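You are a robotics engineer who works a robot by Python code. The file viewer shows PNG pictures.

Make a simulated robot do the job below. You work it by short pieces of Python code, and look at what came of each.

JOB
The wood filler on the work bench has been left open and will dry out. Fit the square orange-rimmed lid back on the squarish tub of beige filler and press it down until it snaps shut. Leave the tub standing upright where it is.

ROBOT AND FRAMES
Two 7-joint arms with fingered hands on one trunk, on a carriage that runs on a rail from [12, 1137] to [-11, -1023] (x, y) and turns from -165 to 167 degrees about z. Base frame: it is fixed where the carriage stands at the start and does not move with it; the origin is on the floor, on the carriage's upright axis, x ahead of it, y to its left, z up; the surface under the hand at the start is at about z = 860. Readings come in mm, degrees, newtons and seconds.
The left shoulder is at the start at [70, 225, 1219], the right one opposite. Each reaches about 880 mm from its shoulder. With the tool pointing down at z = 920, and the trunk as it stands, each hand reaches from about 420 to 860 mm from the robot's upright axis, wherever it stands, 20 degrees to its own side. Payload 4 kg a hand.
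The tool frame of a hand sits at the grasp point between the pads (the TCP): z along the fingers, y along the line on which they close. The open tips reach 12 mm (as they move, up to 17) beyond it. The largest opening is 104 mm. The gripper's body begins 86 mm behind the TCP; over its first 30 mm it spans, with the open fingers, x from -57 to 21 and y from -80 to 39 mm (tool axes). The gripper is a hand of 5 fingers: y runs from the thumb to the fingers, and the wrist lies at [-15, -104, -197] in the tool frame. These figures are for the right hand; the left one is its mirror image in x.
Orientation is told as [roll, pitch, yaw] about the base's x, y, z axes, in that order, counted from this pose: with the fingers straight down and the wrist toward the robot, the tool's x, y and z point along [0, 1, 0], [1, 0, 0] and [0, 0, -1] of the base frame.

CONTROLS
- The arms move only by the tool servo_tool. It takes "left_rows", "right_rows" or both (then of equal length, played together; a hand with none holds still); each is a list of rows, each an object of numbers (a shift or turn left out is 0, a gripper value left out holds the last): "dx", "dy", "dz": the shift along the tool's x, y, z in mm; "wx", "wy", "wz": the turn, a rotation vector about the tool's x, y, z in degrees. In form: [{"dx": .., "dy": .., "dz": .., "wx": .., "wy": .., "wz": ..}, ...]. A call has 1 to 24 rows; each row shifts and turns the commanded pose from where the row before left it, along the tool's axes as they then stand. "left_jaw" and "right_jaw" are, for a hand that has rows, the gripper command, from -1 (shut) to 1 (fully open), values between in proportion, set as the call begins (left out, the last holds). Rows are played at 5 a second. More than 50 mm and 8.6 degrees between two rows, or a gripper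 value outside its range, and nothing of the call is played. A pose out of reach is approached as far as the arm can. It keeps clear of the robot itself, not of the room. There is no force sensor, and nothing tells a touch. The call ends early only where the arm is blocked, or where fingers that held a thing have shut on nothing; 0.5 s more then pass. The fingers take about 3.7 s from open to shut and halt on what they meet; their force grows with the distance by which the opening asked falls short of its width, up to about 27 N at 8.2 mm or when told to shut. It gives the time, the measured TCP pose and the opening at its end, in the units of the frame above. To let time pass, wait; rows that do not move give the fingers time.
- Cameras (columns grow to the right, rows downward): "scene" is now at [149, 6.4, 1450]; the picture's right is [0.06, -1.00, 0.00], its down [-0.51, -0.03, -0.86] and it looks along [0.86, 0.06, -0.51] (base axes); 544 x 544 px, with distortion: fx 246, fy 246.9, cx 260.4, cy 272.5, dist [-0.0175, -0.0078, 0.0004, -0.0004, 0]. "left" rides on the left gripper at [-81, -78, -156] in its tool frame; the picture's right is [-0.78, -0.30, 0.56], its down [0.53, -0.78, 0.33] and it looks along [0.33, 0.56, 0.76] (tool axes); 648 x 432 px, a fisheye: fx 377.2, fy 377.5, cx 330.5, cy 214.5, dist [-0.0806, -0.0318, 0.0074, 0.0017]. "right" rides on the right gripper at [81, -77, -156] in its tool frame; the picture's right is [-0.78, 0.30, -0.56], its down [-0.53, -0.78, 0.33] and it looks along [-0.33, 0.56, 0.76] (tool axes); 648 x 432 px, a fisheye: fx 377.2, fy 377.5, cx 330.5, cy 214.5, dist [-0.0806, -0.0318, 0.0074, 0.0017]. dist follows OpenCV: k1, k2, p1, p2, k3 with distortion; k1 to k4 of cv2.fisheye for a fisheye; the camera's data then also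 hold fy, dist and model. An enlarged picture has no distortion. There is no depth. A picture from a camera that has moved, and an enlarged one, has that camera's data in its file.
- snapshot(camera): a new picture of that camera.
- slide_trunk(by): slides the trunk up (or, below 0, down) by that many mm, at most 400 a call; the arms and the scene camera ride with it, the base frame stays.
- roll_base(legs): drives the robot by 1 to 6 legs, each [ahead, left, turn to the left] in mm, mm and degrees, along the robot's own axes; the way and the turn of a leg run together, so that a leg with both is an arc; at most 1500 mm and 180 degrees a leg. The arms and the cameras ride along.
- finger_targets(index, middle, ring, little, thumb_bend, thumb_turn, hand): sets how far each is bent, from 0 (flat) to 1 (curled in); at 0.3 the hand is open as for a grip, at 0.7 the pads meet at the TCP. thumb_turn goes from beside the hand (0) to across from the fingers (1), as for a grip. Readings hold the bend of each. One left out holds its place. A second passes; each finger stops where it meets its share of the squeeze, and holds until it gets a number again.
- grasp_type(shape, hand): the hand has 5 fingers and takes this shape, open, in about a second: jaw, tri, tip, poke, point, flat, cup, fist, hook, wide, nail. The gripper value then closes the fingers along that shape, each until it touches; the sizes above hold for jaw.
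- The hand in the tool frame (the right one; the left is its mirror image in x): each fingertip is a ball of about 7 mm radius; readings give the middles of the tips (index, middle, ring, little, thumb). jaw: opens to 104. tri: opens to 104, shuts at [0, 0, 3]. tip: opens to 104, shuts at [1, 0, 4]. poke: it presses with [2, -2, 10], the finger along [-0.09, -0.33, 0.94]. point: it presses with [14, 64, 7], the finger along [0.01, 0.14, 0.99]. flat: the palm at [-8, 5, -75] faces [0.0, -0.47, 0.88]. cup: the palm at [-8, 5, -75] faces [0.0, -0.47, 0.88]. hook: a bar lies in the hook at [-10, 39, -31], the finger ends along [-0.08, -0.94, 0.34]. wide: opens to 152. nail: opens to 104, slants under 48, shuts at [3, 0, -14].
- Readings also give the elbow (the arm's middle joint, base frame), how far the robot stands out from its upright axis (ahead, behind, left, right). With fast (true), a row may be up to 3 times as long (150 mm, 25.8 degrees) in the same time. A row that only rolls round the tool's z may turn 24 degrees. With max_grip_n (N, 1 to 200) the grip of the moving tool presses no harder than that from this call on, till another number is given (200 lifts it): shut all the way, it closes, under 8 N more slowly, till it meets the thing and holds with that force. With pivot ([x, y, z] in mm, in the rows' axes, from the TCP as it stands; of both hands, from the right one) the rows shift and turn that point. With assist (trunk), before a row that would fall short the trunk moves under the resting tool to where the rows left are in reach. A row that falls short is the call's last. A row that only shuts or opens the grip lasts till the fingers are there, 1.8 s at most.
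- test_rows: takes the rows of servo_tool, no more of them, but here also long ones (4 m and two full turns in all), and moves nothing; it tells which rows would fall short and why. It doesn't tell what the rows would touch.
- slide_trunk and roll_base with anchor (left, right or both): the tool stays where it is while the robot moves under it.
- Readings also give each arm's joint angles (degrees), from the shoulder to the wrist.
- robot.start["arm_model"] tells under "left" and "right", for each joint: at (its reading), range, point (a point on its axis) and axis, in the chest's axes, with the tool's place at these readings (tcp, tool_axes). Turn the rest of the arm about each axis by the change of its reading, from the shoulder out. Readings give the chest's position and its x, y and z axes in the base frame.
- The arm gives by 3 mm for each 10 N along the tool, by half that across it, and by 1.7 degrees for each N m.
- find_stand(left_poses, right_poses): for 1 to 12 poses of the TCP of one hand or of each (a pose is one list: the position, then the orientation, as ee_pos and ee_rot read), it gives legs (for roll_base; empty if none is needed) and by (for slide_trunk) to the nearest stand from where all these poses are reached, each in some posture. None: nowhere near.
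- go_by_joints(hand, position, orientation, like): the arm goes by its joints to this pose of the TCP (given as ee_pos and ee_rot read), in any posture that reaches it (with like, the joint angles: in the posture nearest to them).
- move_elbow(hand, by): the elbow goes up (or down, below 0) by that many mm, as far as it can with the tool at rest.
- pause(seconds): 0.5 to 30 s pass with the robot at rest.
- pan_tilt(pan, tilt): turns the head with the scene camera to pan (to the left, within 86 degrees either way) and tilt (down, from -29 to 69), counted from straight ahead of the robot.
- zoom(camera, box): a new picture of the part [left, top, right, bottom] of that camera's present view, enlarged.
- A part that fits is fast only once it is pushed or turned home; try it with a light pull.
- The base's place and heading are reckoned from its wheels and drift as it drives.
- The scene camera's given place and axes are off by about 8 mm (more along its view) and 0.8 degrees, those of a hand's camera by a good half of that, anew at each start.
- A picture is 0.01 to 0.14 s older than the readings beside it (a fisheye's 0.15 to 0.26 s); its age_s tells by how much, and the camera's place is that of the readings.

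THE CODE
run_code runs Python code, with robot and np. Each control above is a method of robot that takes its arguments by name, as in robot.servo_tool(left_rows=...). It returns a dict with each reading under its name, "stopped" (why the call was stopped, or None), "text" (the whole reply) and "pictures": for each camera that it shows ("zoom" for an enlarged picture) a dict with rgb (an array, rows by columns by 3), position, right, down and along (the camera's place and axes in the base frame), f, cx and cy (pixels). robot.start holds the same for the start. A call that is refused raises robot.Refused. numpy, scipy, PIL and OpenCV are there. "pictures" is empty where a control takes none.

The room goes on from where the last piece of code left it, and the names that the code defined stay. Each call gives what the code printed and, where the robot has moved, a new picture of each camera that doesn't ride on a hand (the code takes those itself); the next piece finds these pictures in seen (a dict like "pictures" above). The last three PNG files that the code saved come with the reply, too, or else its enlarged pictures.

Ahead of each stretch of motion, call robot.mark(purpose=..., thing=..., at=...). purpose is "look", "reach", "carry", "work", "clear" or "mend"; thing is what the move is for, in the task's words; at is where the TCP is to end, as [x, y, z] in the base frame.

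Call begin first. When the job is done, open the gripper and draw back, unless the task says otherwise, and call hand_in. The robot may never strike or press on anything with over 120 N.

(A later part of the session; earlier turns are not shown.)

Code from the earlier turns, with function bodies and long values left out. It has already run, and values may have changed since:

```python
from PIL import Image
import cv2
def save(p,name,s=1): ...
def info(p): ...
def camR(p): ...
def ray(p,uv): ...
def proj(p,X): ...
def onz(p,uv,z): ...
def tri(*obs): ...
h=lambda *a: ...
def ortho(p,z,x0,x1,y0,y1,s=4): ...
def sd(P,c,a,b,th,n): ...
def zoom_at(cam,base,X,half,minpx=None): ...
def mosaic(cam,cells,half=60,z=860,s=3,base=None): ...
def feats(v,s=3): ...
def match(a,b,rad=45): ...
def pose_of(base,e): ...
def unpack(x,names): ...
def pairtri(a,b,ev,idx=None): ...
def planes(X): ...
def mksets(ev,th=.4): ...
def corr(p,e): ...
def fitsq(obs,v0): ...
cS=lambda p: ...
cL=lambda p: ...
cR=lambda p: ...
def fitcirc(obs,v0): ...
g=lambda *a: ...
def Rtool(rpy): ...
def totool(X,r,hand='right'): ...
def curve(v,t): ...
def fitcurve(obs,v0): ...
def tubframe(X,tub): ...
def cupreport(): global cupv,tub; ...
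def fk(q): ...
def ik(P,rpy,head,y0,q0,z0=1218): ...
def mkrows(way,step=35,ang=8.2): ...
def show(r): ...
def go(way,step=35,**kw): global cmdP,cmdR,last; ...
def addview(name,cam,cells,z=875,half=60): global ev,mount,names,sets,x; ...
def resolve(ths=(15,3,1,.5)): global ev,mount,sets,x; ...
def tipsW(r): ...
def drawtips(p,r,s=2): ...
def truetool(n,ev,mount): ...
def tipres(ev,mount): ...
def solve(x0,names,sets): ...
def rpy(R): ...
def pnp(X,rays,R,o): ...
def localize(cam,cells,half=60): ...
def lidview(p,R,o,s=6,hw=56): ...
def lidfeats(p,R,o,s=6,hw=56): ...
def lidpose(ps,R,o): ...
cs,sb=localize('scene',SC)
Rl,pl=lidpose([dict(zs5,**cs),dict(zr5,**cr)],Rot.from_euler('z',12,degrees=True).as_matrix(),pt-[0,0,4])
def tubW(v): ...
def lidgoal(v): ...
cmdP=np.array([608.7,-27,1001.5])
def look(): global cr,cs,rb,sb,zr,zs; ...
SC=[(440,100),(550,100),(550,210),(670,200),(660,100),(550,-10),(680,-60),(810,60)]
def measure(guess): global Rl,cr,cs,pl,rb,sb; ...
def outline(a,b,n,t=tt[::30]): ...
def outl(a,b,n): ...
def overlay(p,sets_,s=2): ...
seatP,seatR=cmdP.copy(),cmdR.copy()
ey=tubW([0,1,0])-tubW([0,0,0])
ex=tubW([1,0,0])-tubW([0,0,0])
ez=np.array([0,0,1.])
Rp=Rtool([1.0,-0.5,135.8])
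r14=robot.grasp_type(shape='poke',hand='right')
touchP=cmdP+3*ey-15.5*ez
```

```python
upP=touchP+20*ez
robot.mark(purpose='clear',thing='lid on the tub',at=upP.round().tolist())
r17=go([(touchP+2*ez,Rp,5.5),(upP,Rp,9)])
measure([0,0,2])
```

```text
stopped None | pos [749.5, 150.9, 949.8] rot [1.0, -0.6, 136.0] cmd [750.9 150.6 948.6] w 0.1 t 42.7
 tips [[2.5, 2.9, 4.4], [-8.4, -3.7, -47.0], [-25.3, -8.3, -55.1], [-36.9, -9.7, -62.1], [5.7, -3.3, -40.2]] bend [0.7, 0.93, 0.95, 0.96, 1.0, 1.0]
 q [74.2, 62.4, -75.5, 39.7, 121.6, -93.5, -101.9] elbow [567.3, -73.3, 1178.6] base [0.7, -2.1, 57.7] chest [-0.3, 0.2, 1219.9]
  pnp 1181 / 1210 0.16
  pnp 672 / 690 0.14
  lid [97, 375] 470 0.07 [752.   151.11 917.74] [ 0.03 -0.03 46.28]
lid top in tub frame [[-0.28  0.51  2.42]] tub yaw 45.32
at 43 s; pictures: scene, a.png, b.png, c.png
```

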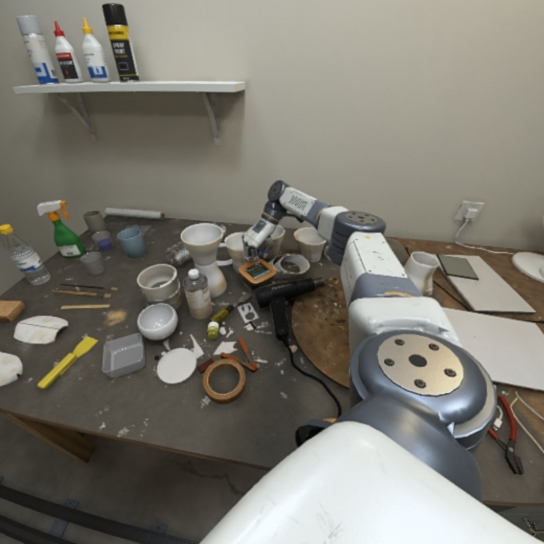

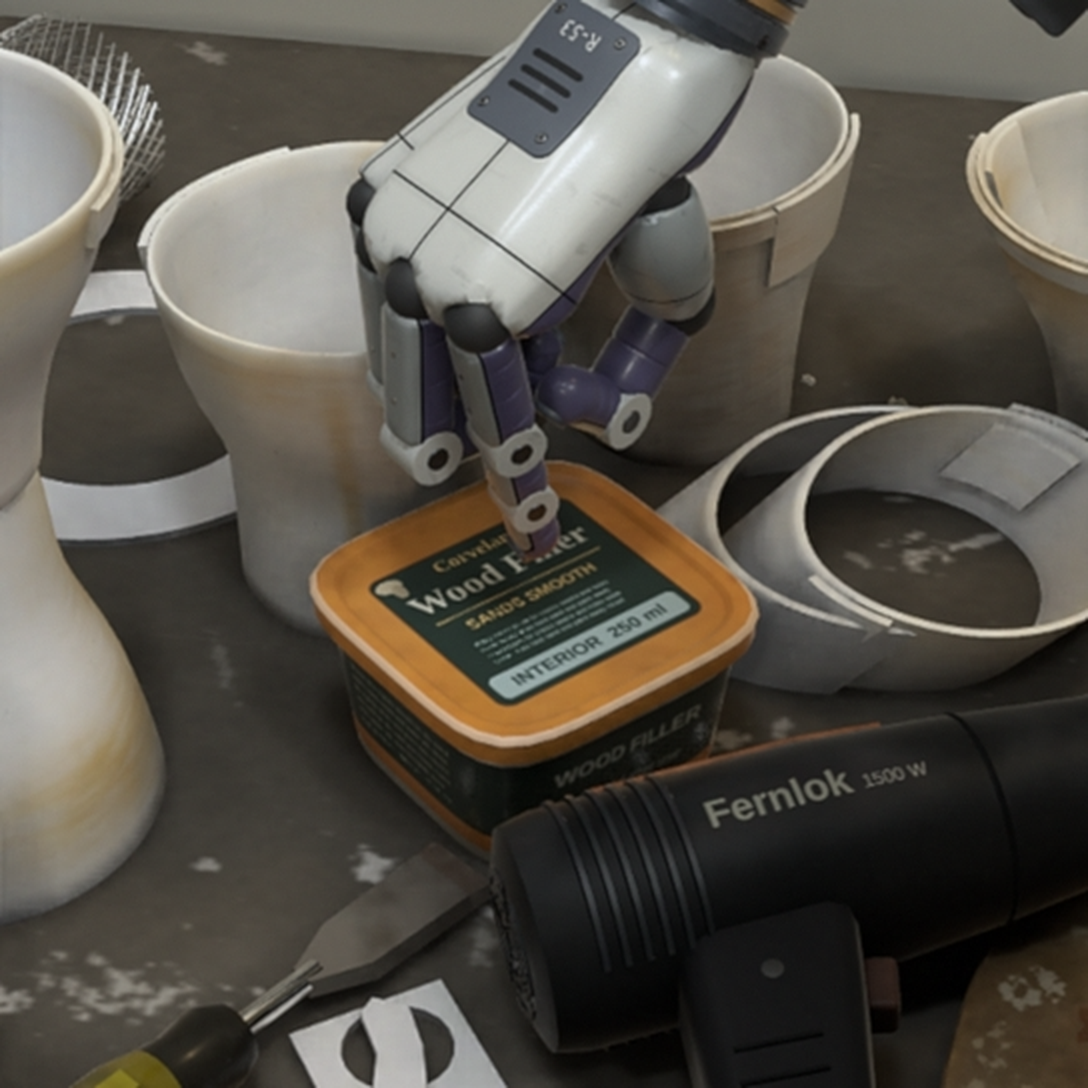

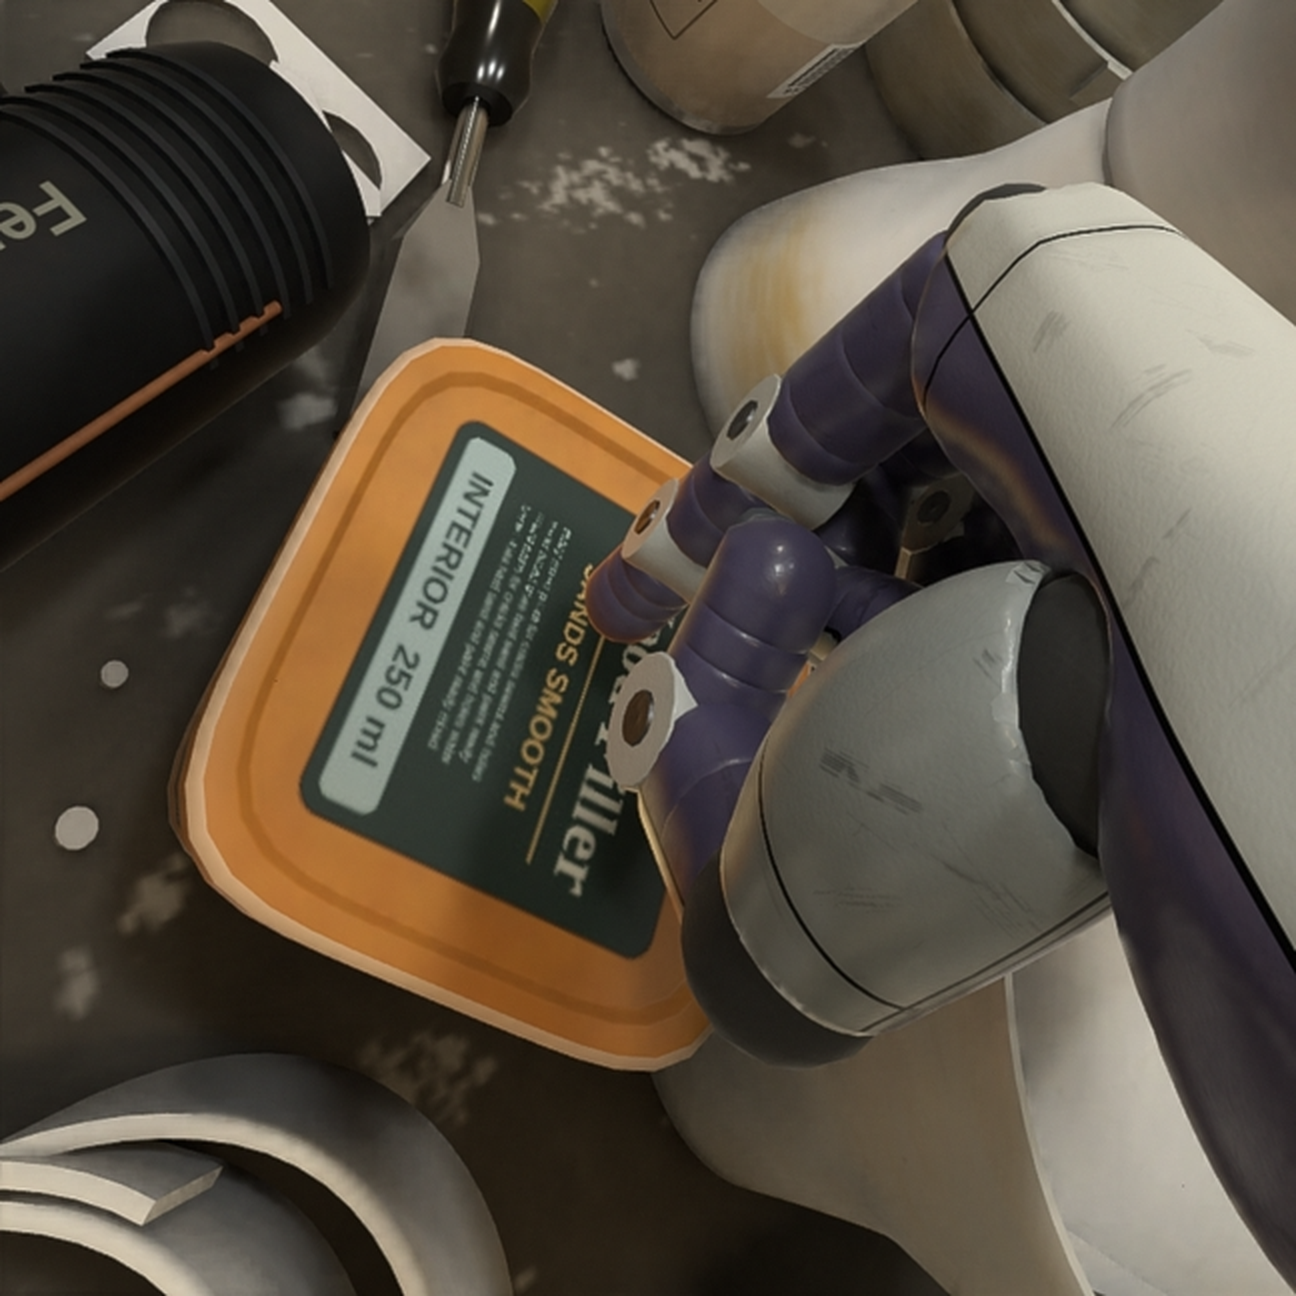

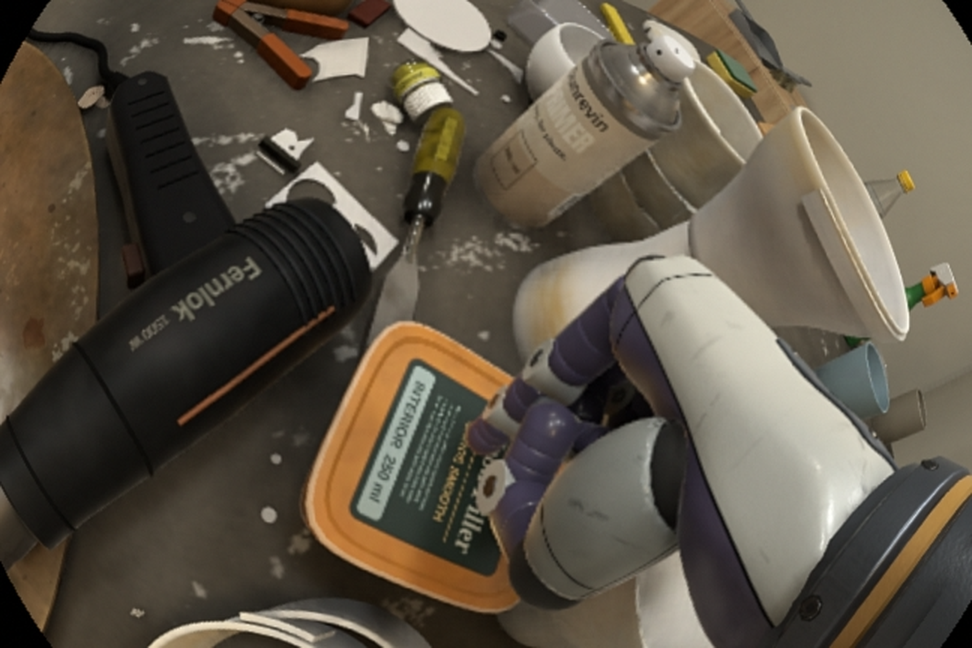

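```python
zs_before=dict(zs,**cs)
gP=seatP-2*ez-3*ey
robot.mark(purpose='reach',thing='lid on the tub, to check it with a light pull',at=gP.round().tolist())
show(robot.grasp_type(shape='wide',hand='right'))
go([(gP,Rp,6)],right_jaw=0.6,max_grip_n=12)
r=robot.finger_targets(index=0.345,middle=0.345,thumb_bend=0.345,hand='right');show(r)
robot.mark(purpose='work',thing='light pull on the lid',at=(gP+4.5*ez).round().tolist())
go([(gP+4.5*ez,Rp,1.5)])
measure([0,0,5])
def wallview(p,s=6):
    a=np.arange(45,-45,-1/s);zz=np.arange(12,-45,-1/s);Z,A=np.meshgrid(zz,a,indexing='ij')
    X=tubW([0,-46.5,0])+A.ravel()[:,None]*ex+Z.ravel()[:,None]*ez
    uv=proj(p,X).astype(np.float32).reshape(Z.shape+(2,));return cv2.remap(np.asarray(p['rgb']).astype(np.uint8),uv[...,0],uv[...,1],cv2.INTER_CUBIC)
def tubshift():
    A,B=wallview(zs_before),wallview(dict(zs,**cs))
    T=cv2.cvtColor(A,cv2.COLOR_RGB2GRAY)[150:230,90:450];c=cv2.matchTemplate(cv2.cvtColor(B,cv2.COLOR_RGB2GRAY),T,cv2.TM_CCOEFF_NORMED)
    _,m,_,l=cv2.minMaxLoc(c);print('tub label: up',(150-l[1])/6,'side',(l[0]-90)/6,'score',round(m,2));Image.fromarray(np.hstack([A,B])).save('c.png')
tubshift()
```

```text
stopped None | pos [749.3, 151.1, 949.4] rot [1.0, -0.6, 136.0] cmd [750.9 150.6 948.6] w 142.9 t 43.6
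 tips [[5.3, 80.5, -11.2], [-11.7, 80.6, -12.1], [-28.3, 77.0, -13.9], [-46.1, 70.3, -30.1], [-0.2, -79.7, -10.4]] bend [0.16, 0.17, 0.17, 0.11, 0.0, 1.0]
 q [74.2, 62.3, -75.5, 39.6, 121.6, -93.5, -102.0] elbow [564.7, -74.5, 1176.3] base [0.7, -2.1, 57.7] chest [-0.4, 0.2, 1220.0]
stopped None | pos [750.0, 152.8, 917.3] rot [1.0, -0.6, 136.0] cmd [750.2 151.3 918.1] w 122.0 t 45.4
 tips [[5.6, 68.2, -1.9], [-10.4, 68.3, -0.7], [-27.2, 68.6, -4.9], [-42.7, 65.0, -24.8], [0.2, -68.1, -2.7]] bend [0.25, 0.25, 0.24, 0.19, 0.02, 0.99]
 q [70.6, 60.3, -74.7, 36.5, 122.0, -91.6, -105.0] elbow [565.4, -63.7, 1162.7] base [0.7, -2.1, 57.7] chest [-0.3, 0.2, 1220.0]
stopped None | pos [749.8, 152.1, 918.1] rot [0.9, -0.6, 136.0] cmd [750.2 151.3 918.1] w 102.2 t 46.7
 tips [[6.0, 54.1, 3.9], [-11.3, 54.5, 3.3], [-27.2, 68.6, -4.9], [-42.7, 65.0, -24.8], [-1.7, -62.8, -0.1]] bend [0.34, 0.34, 0.24, 0.19, 0.26, 0.97]
 q [70.5, 60.5, -74.7, 37.0, 122.1, -91.5, -104.8] elbow [564.4, -66.9, 1163.3] base [0.7, -2.1, 57.7] chest [-0.6, 0.2, 1220.0]
stopped None | pos [750.0, 151.4, 920.7] rot [1.1, -0.6, 136.0] cmd [750.2 151.3 922.6] w 101.7 t 47.8
 tips [[7.3, 55.9, 3.6], [-10.5, 55.8, 3.9], [-27.2, 68.6, -4.9], [-42.7, 65.0, -24.8], [-1.1, -59.9, 1.0]] bend [0.33, 0.33, 0.24, 0.19, 0.37, 0.97]
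 q [70.8, 60.8, -74.6, 37.2, 121.8, -91.8, -104.5] elbow [565.1, -69.2, 1164.9] base [0.7, -2.1, 57.7] chest [0.1, 0.2, 1219.9]
  pnp 1125 / 1161 0.15
  pnp 621 / 637 0.14
  lid [96, 466] 466 0.02 [752.55 149.71 917.92] [ 0.03  0.42 45.94]
lid top in tub frame [[-1.66 -0.09  2.6 ]] tub yaw 45.32
tub label: up 1.0 side 1.6666666666666667 score 0.89
at 48 s; pictures: scene, a.png, b.png, c.png
```

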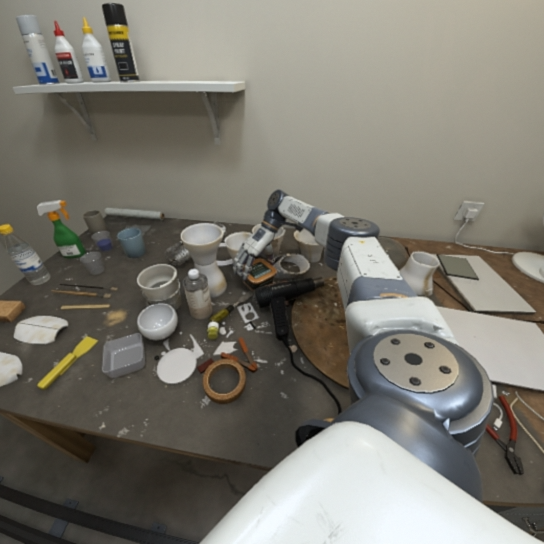

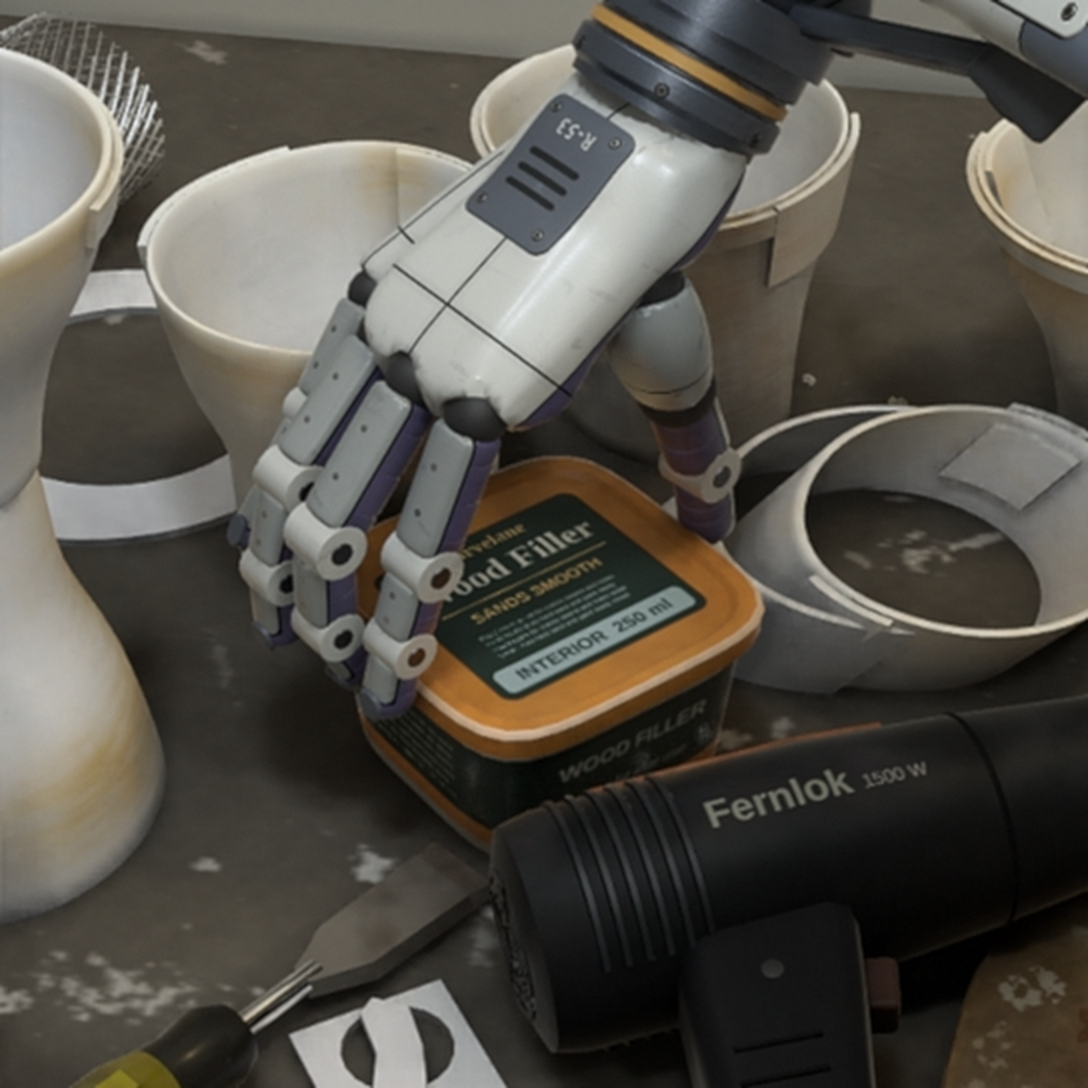

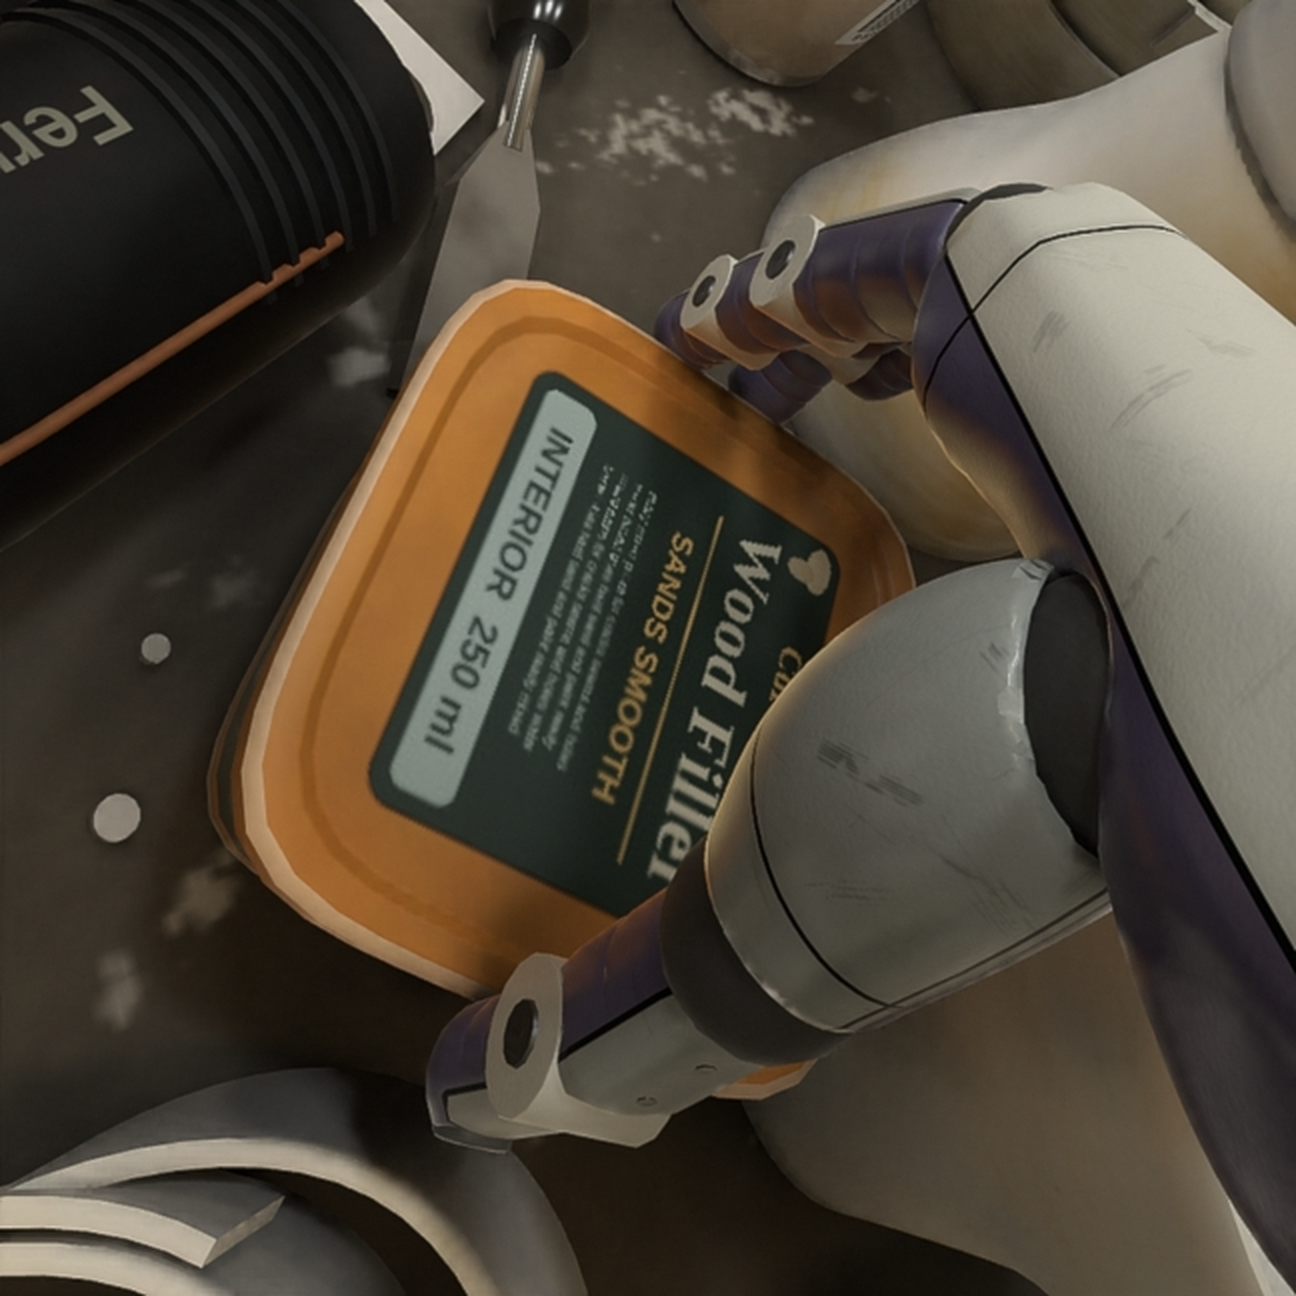

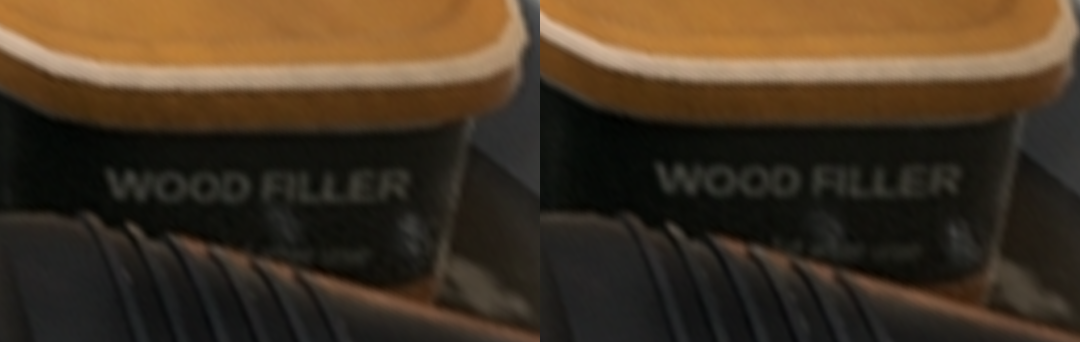

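```python
robot.mark(purpose='carry',thing='tub of beige filler, back at rest',at=gP.round().tolist())
go([(gP+0.7*ez,Rp,2)])
endP=np.array([650,45,1070.])
robot.mark(purpose='clear',thing='closed tub of wood filler',at=endP.tolist())
r=go([(cmdP,Rp)],right_jaw=0.7)
assert r['right_grip_width']>115
way=[(gP+22*ez-2*ey,Rp,11),(gP+85*ez-35*ey,Rp,25),(endP,[0,0,115],30)]
t_=robot.test_rows(right_rows=mkrows(way)[0])['text'];print(t_);assert t_.startswith('every row')
r=go(way,right_jaw=1)
cs,sb=localize('scene',SC);zs=zoom_at('scene',sb,[750,145,915],70);save(zs,'a.png',2)
Rl,pl=lidpose([dict(zs,**cs)],Rl,pl);print(tubframe(pl,tub).round(2));tubshift()
zW=robot.zoom(camera='scene',box=[130,190,400,460])['pictures']['zoom'];save(zW,'b.png',2)
```

```text
stopped None | pos [748.6, 151.3, 917.7] rot [1.0, -0.7, 136.0] cmd [750.2 151.3 918.8] w 101.9 t 48.5
 tips [[7.3, 55.9, 3.6], [-10.5, 55.8, 3.9], [-27.2, 68.6, -4.9], [-42.7, 65.0, -24.8], [-1.1, -59.9, 1.0]] bend [0.33, 0.33, 0.24, 0.19, 0.37, 0.97]
 q [70.5, 60.3, -74.4, 36.3, 121.8, -91.8, -105.1] elbow [563.1, -66.4, 1162.9] base [0.7, -2.1, 57.7] chest [-0.5, 0.1, 1220.0]
stopped None | pos [751.0, 151.5, 917.8] rot [1.0, -0.6, 136.0] cmd [750.2 151.3 918.8] w 131.6 t 49.8
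 tips [[6.4, 71.9, -6.5], [-11.2, 71.5, -4.0], [-26.8, 73.1, -7.8], [-43.8, 70.1, -28.2], [-0.3, -72.3, -5.1]] bend [0.23, 0.23, 0.21, 0.14, 0.0, 1.0]
 q [70.5, 60.3, -74.5, 36.4, 121.8, -91.8, -105.0] elbow [563.1, -66.4, 1162.9] base [0.7, -2.1, 57.7] chest [-0.4, 0.2, 1220.0]
every row is in reach
right fingertips at the last pose, as now bent (base frame): [[614.0, 107.0, 1075.0], [630.0, 114.0, 1073.0], [644.0, 122.0, 1077.0], [661.0, 125.0, 1098.0], [681.0, -21.0, 1075.0]]
stopped None | pos [651.1, 44.1, 1067.6] rot [-0.1, 0.1, 115.2] cmd [ 650.   45. 1070.] w 152.0 t 52.4
 tips [[5.9, 81.4, -14.4], [-11.6, 82.8, -13.3], [-26.7, 84.5, -17.5], [-46.5, 78.2, -38.2], [0.4, -84.1, -15.1]] bend [0.14, 0.16, 0.13, 0.0, 0.0, 1.0]
 q [79.3, 100.9, -73.7, 93.3, 125.8, -79.7, -66.0] elbow [491.1, -278.5, 1232.5] base [0.7, -2.1, 57.7] chest [0.1, 0.7, 1219.7]
  pnp 1221 / 1254 0.16
  lid [138] 136 0.13 [753.27 150.41 917.58] [ 0.04  0.02 45.87]
[[-1.67  0.91  2.26]]
tub label: up 0.0 side 0.8333333333333334 score 0.95
at 52 s; pictures: scene, a.png, c.png, b.png
```

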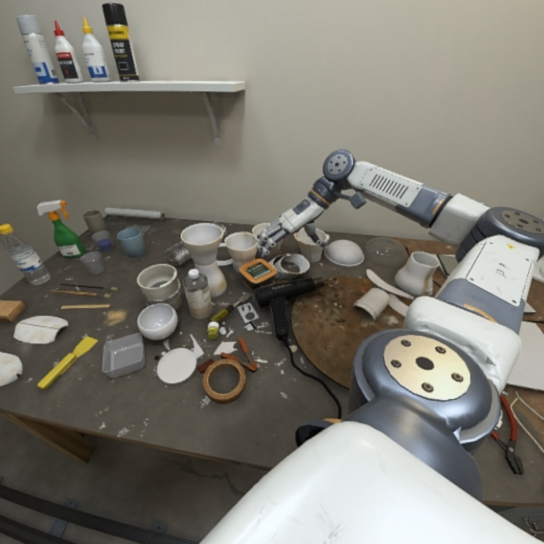

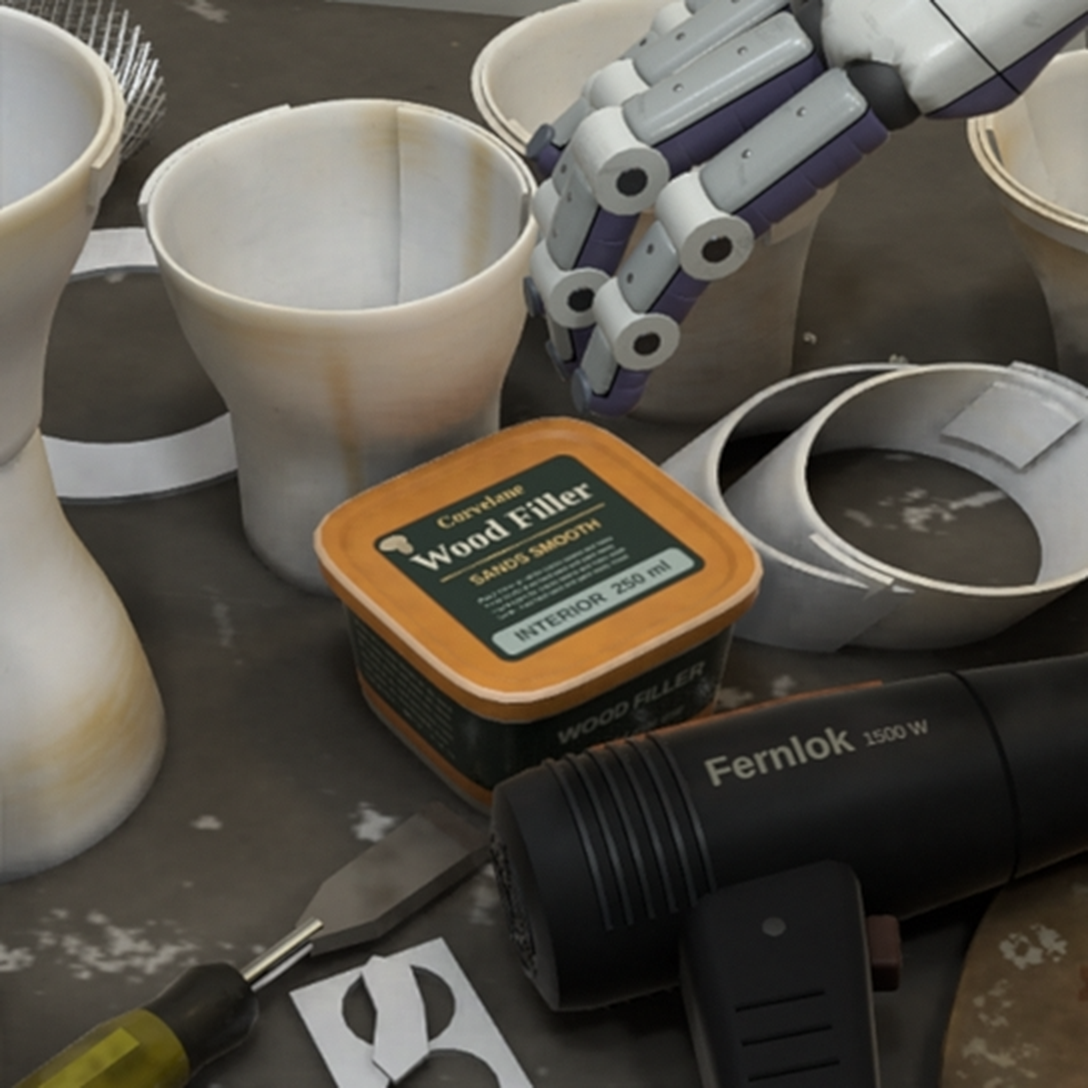

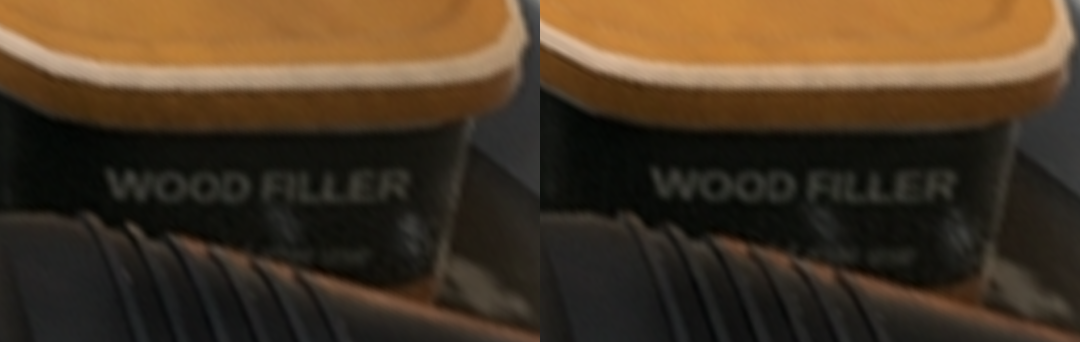

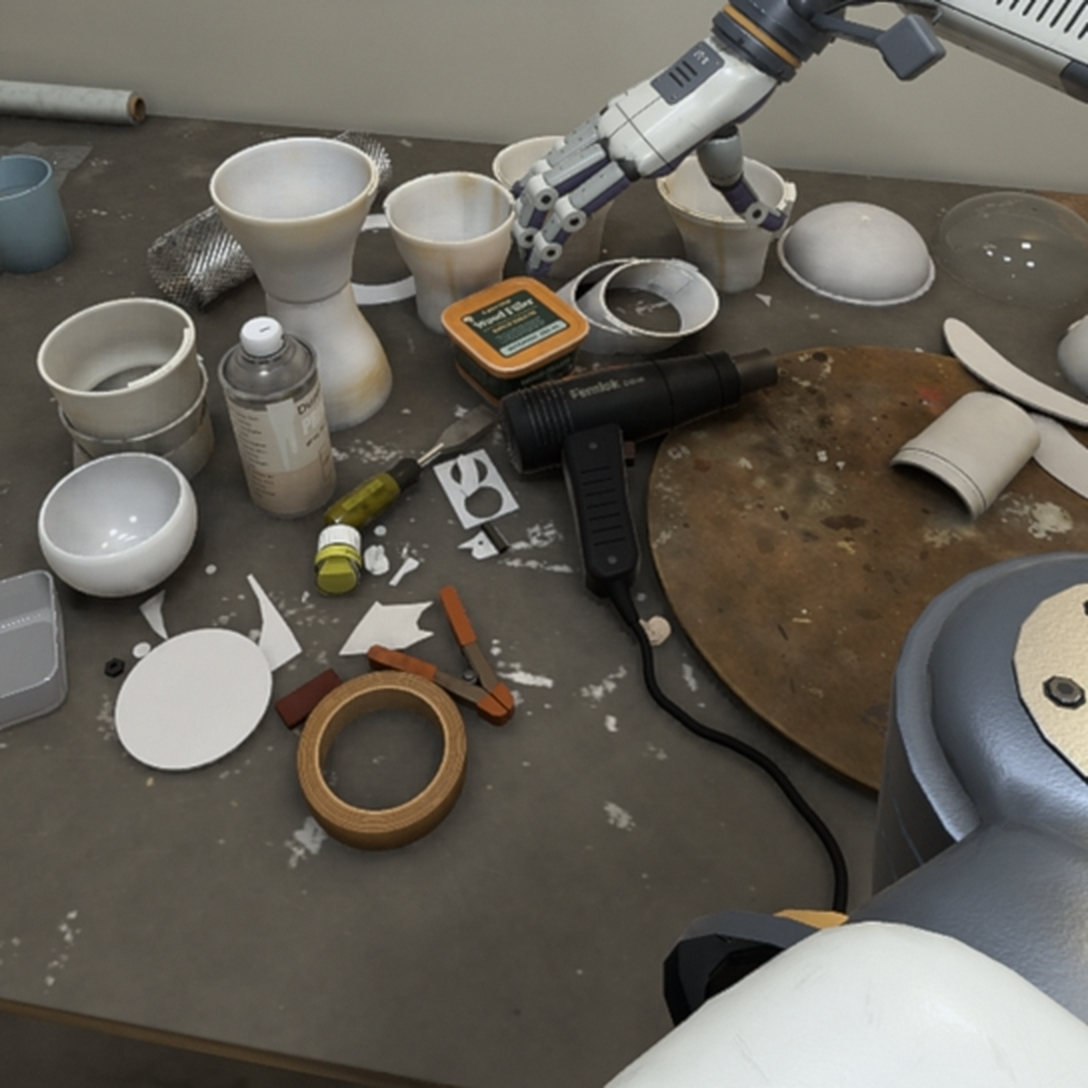

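Request:
hand_in()

```text
Handed in.
```

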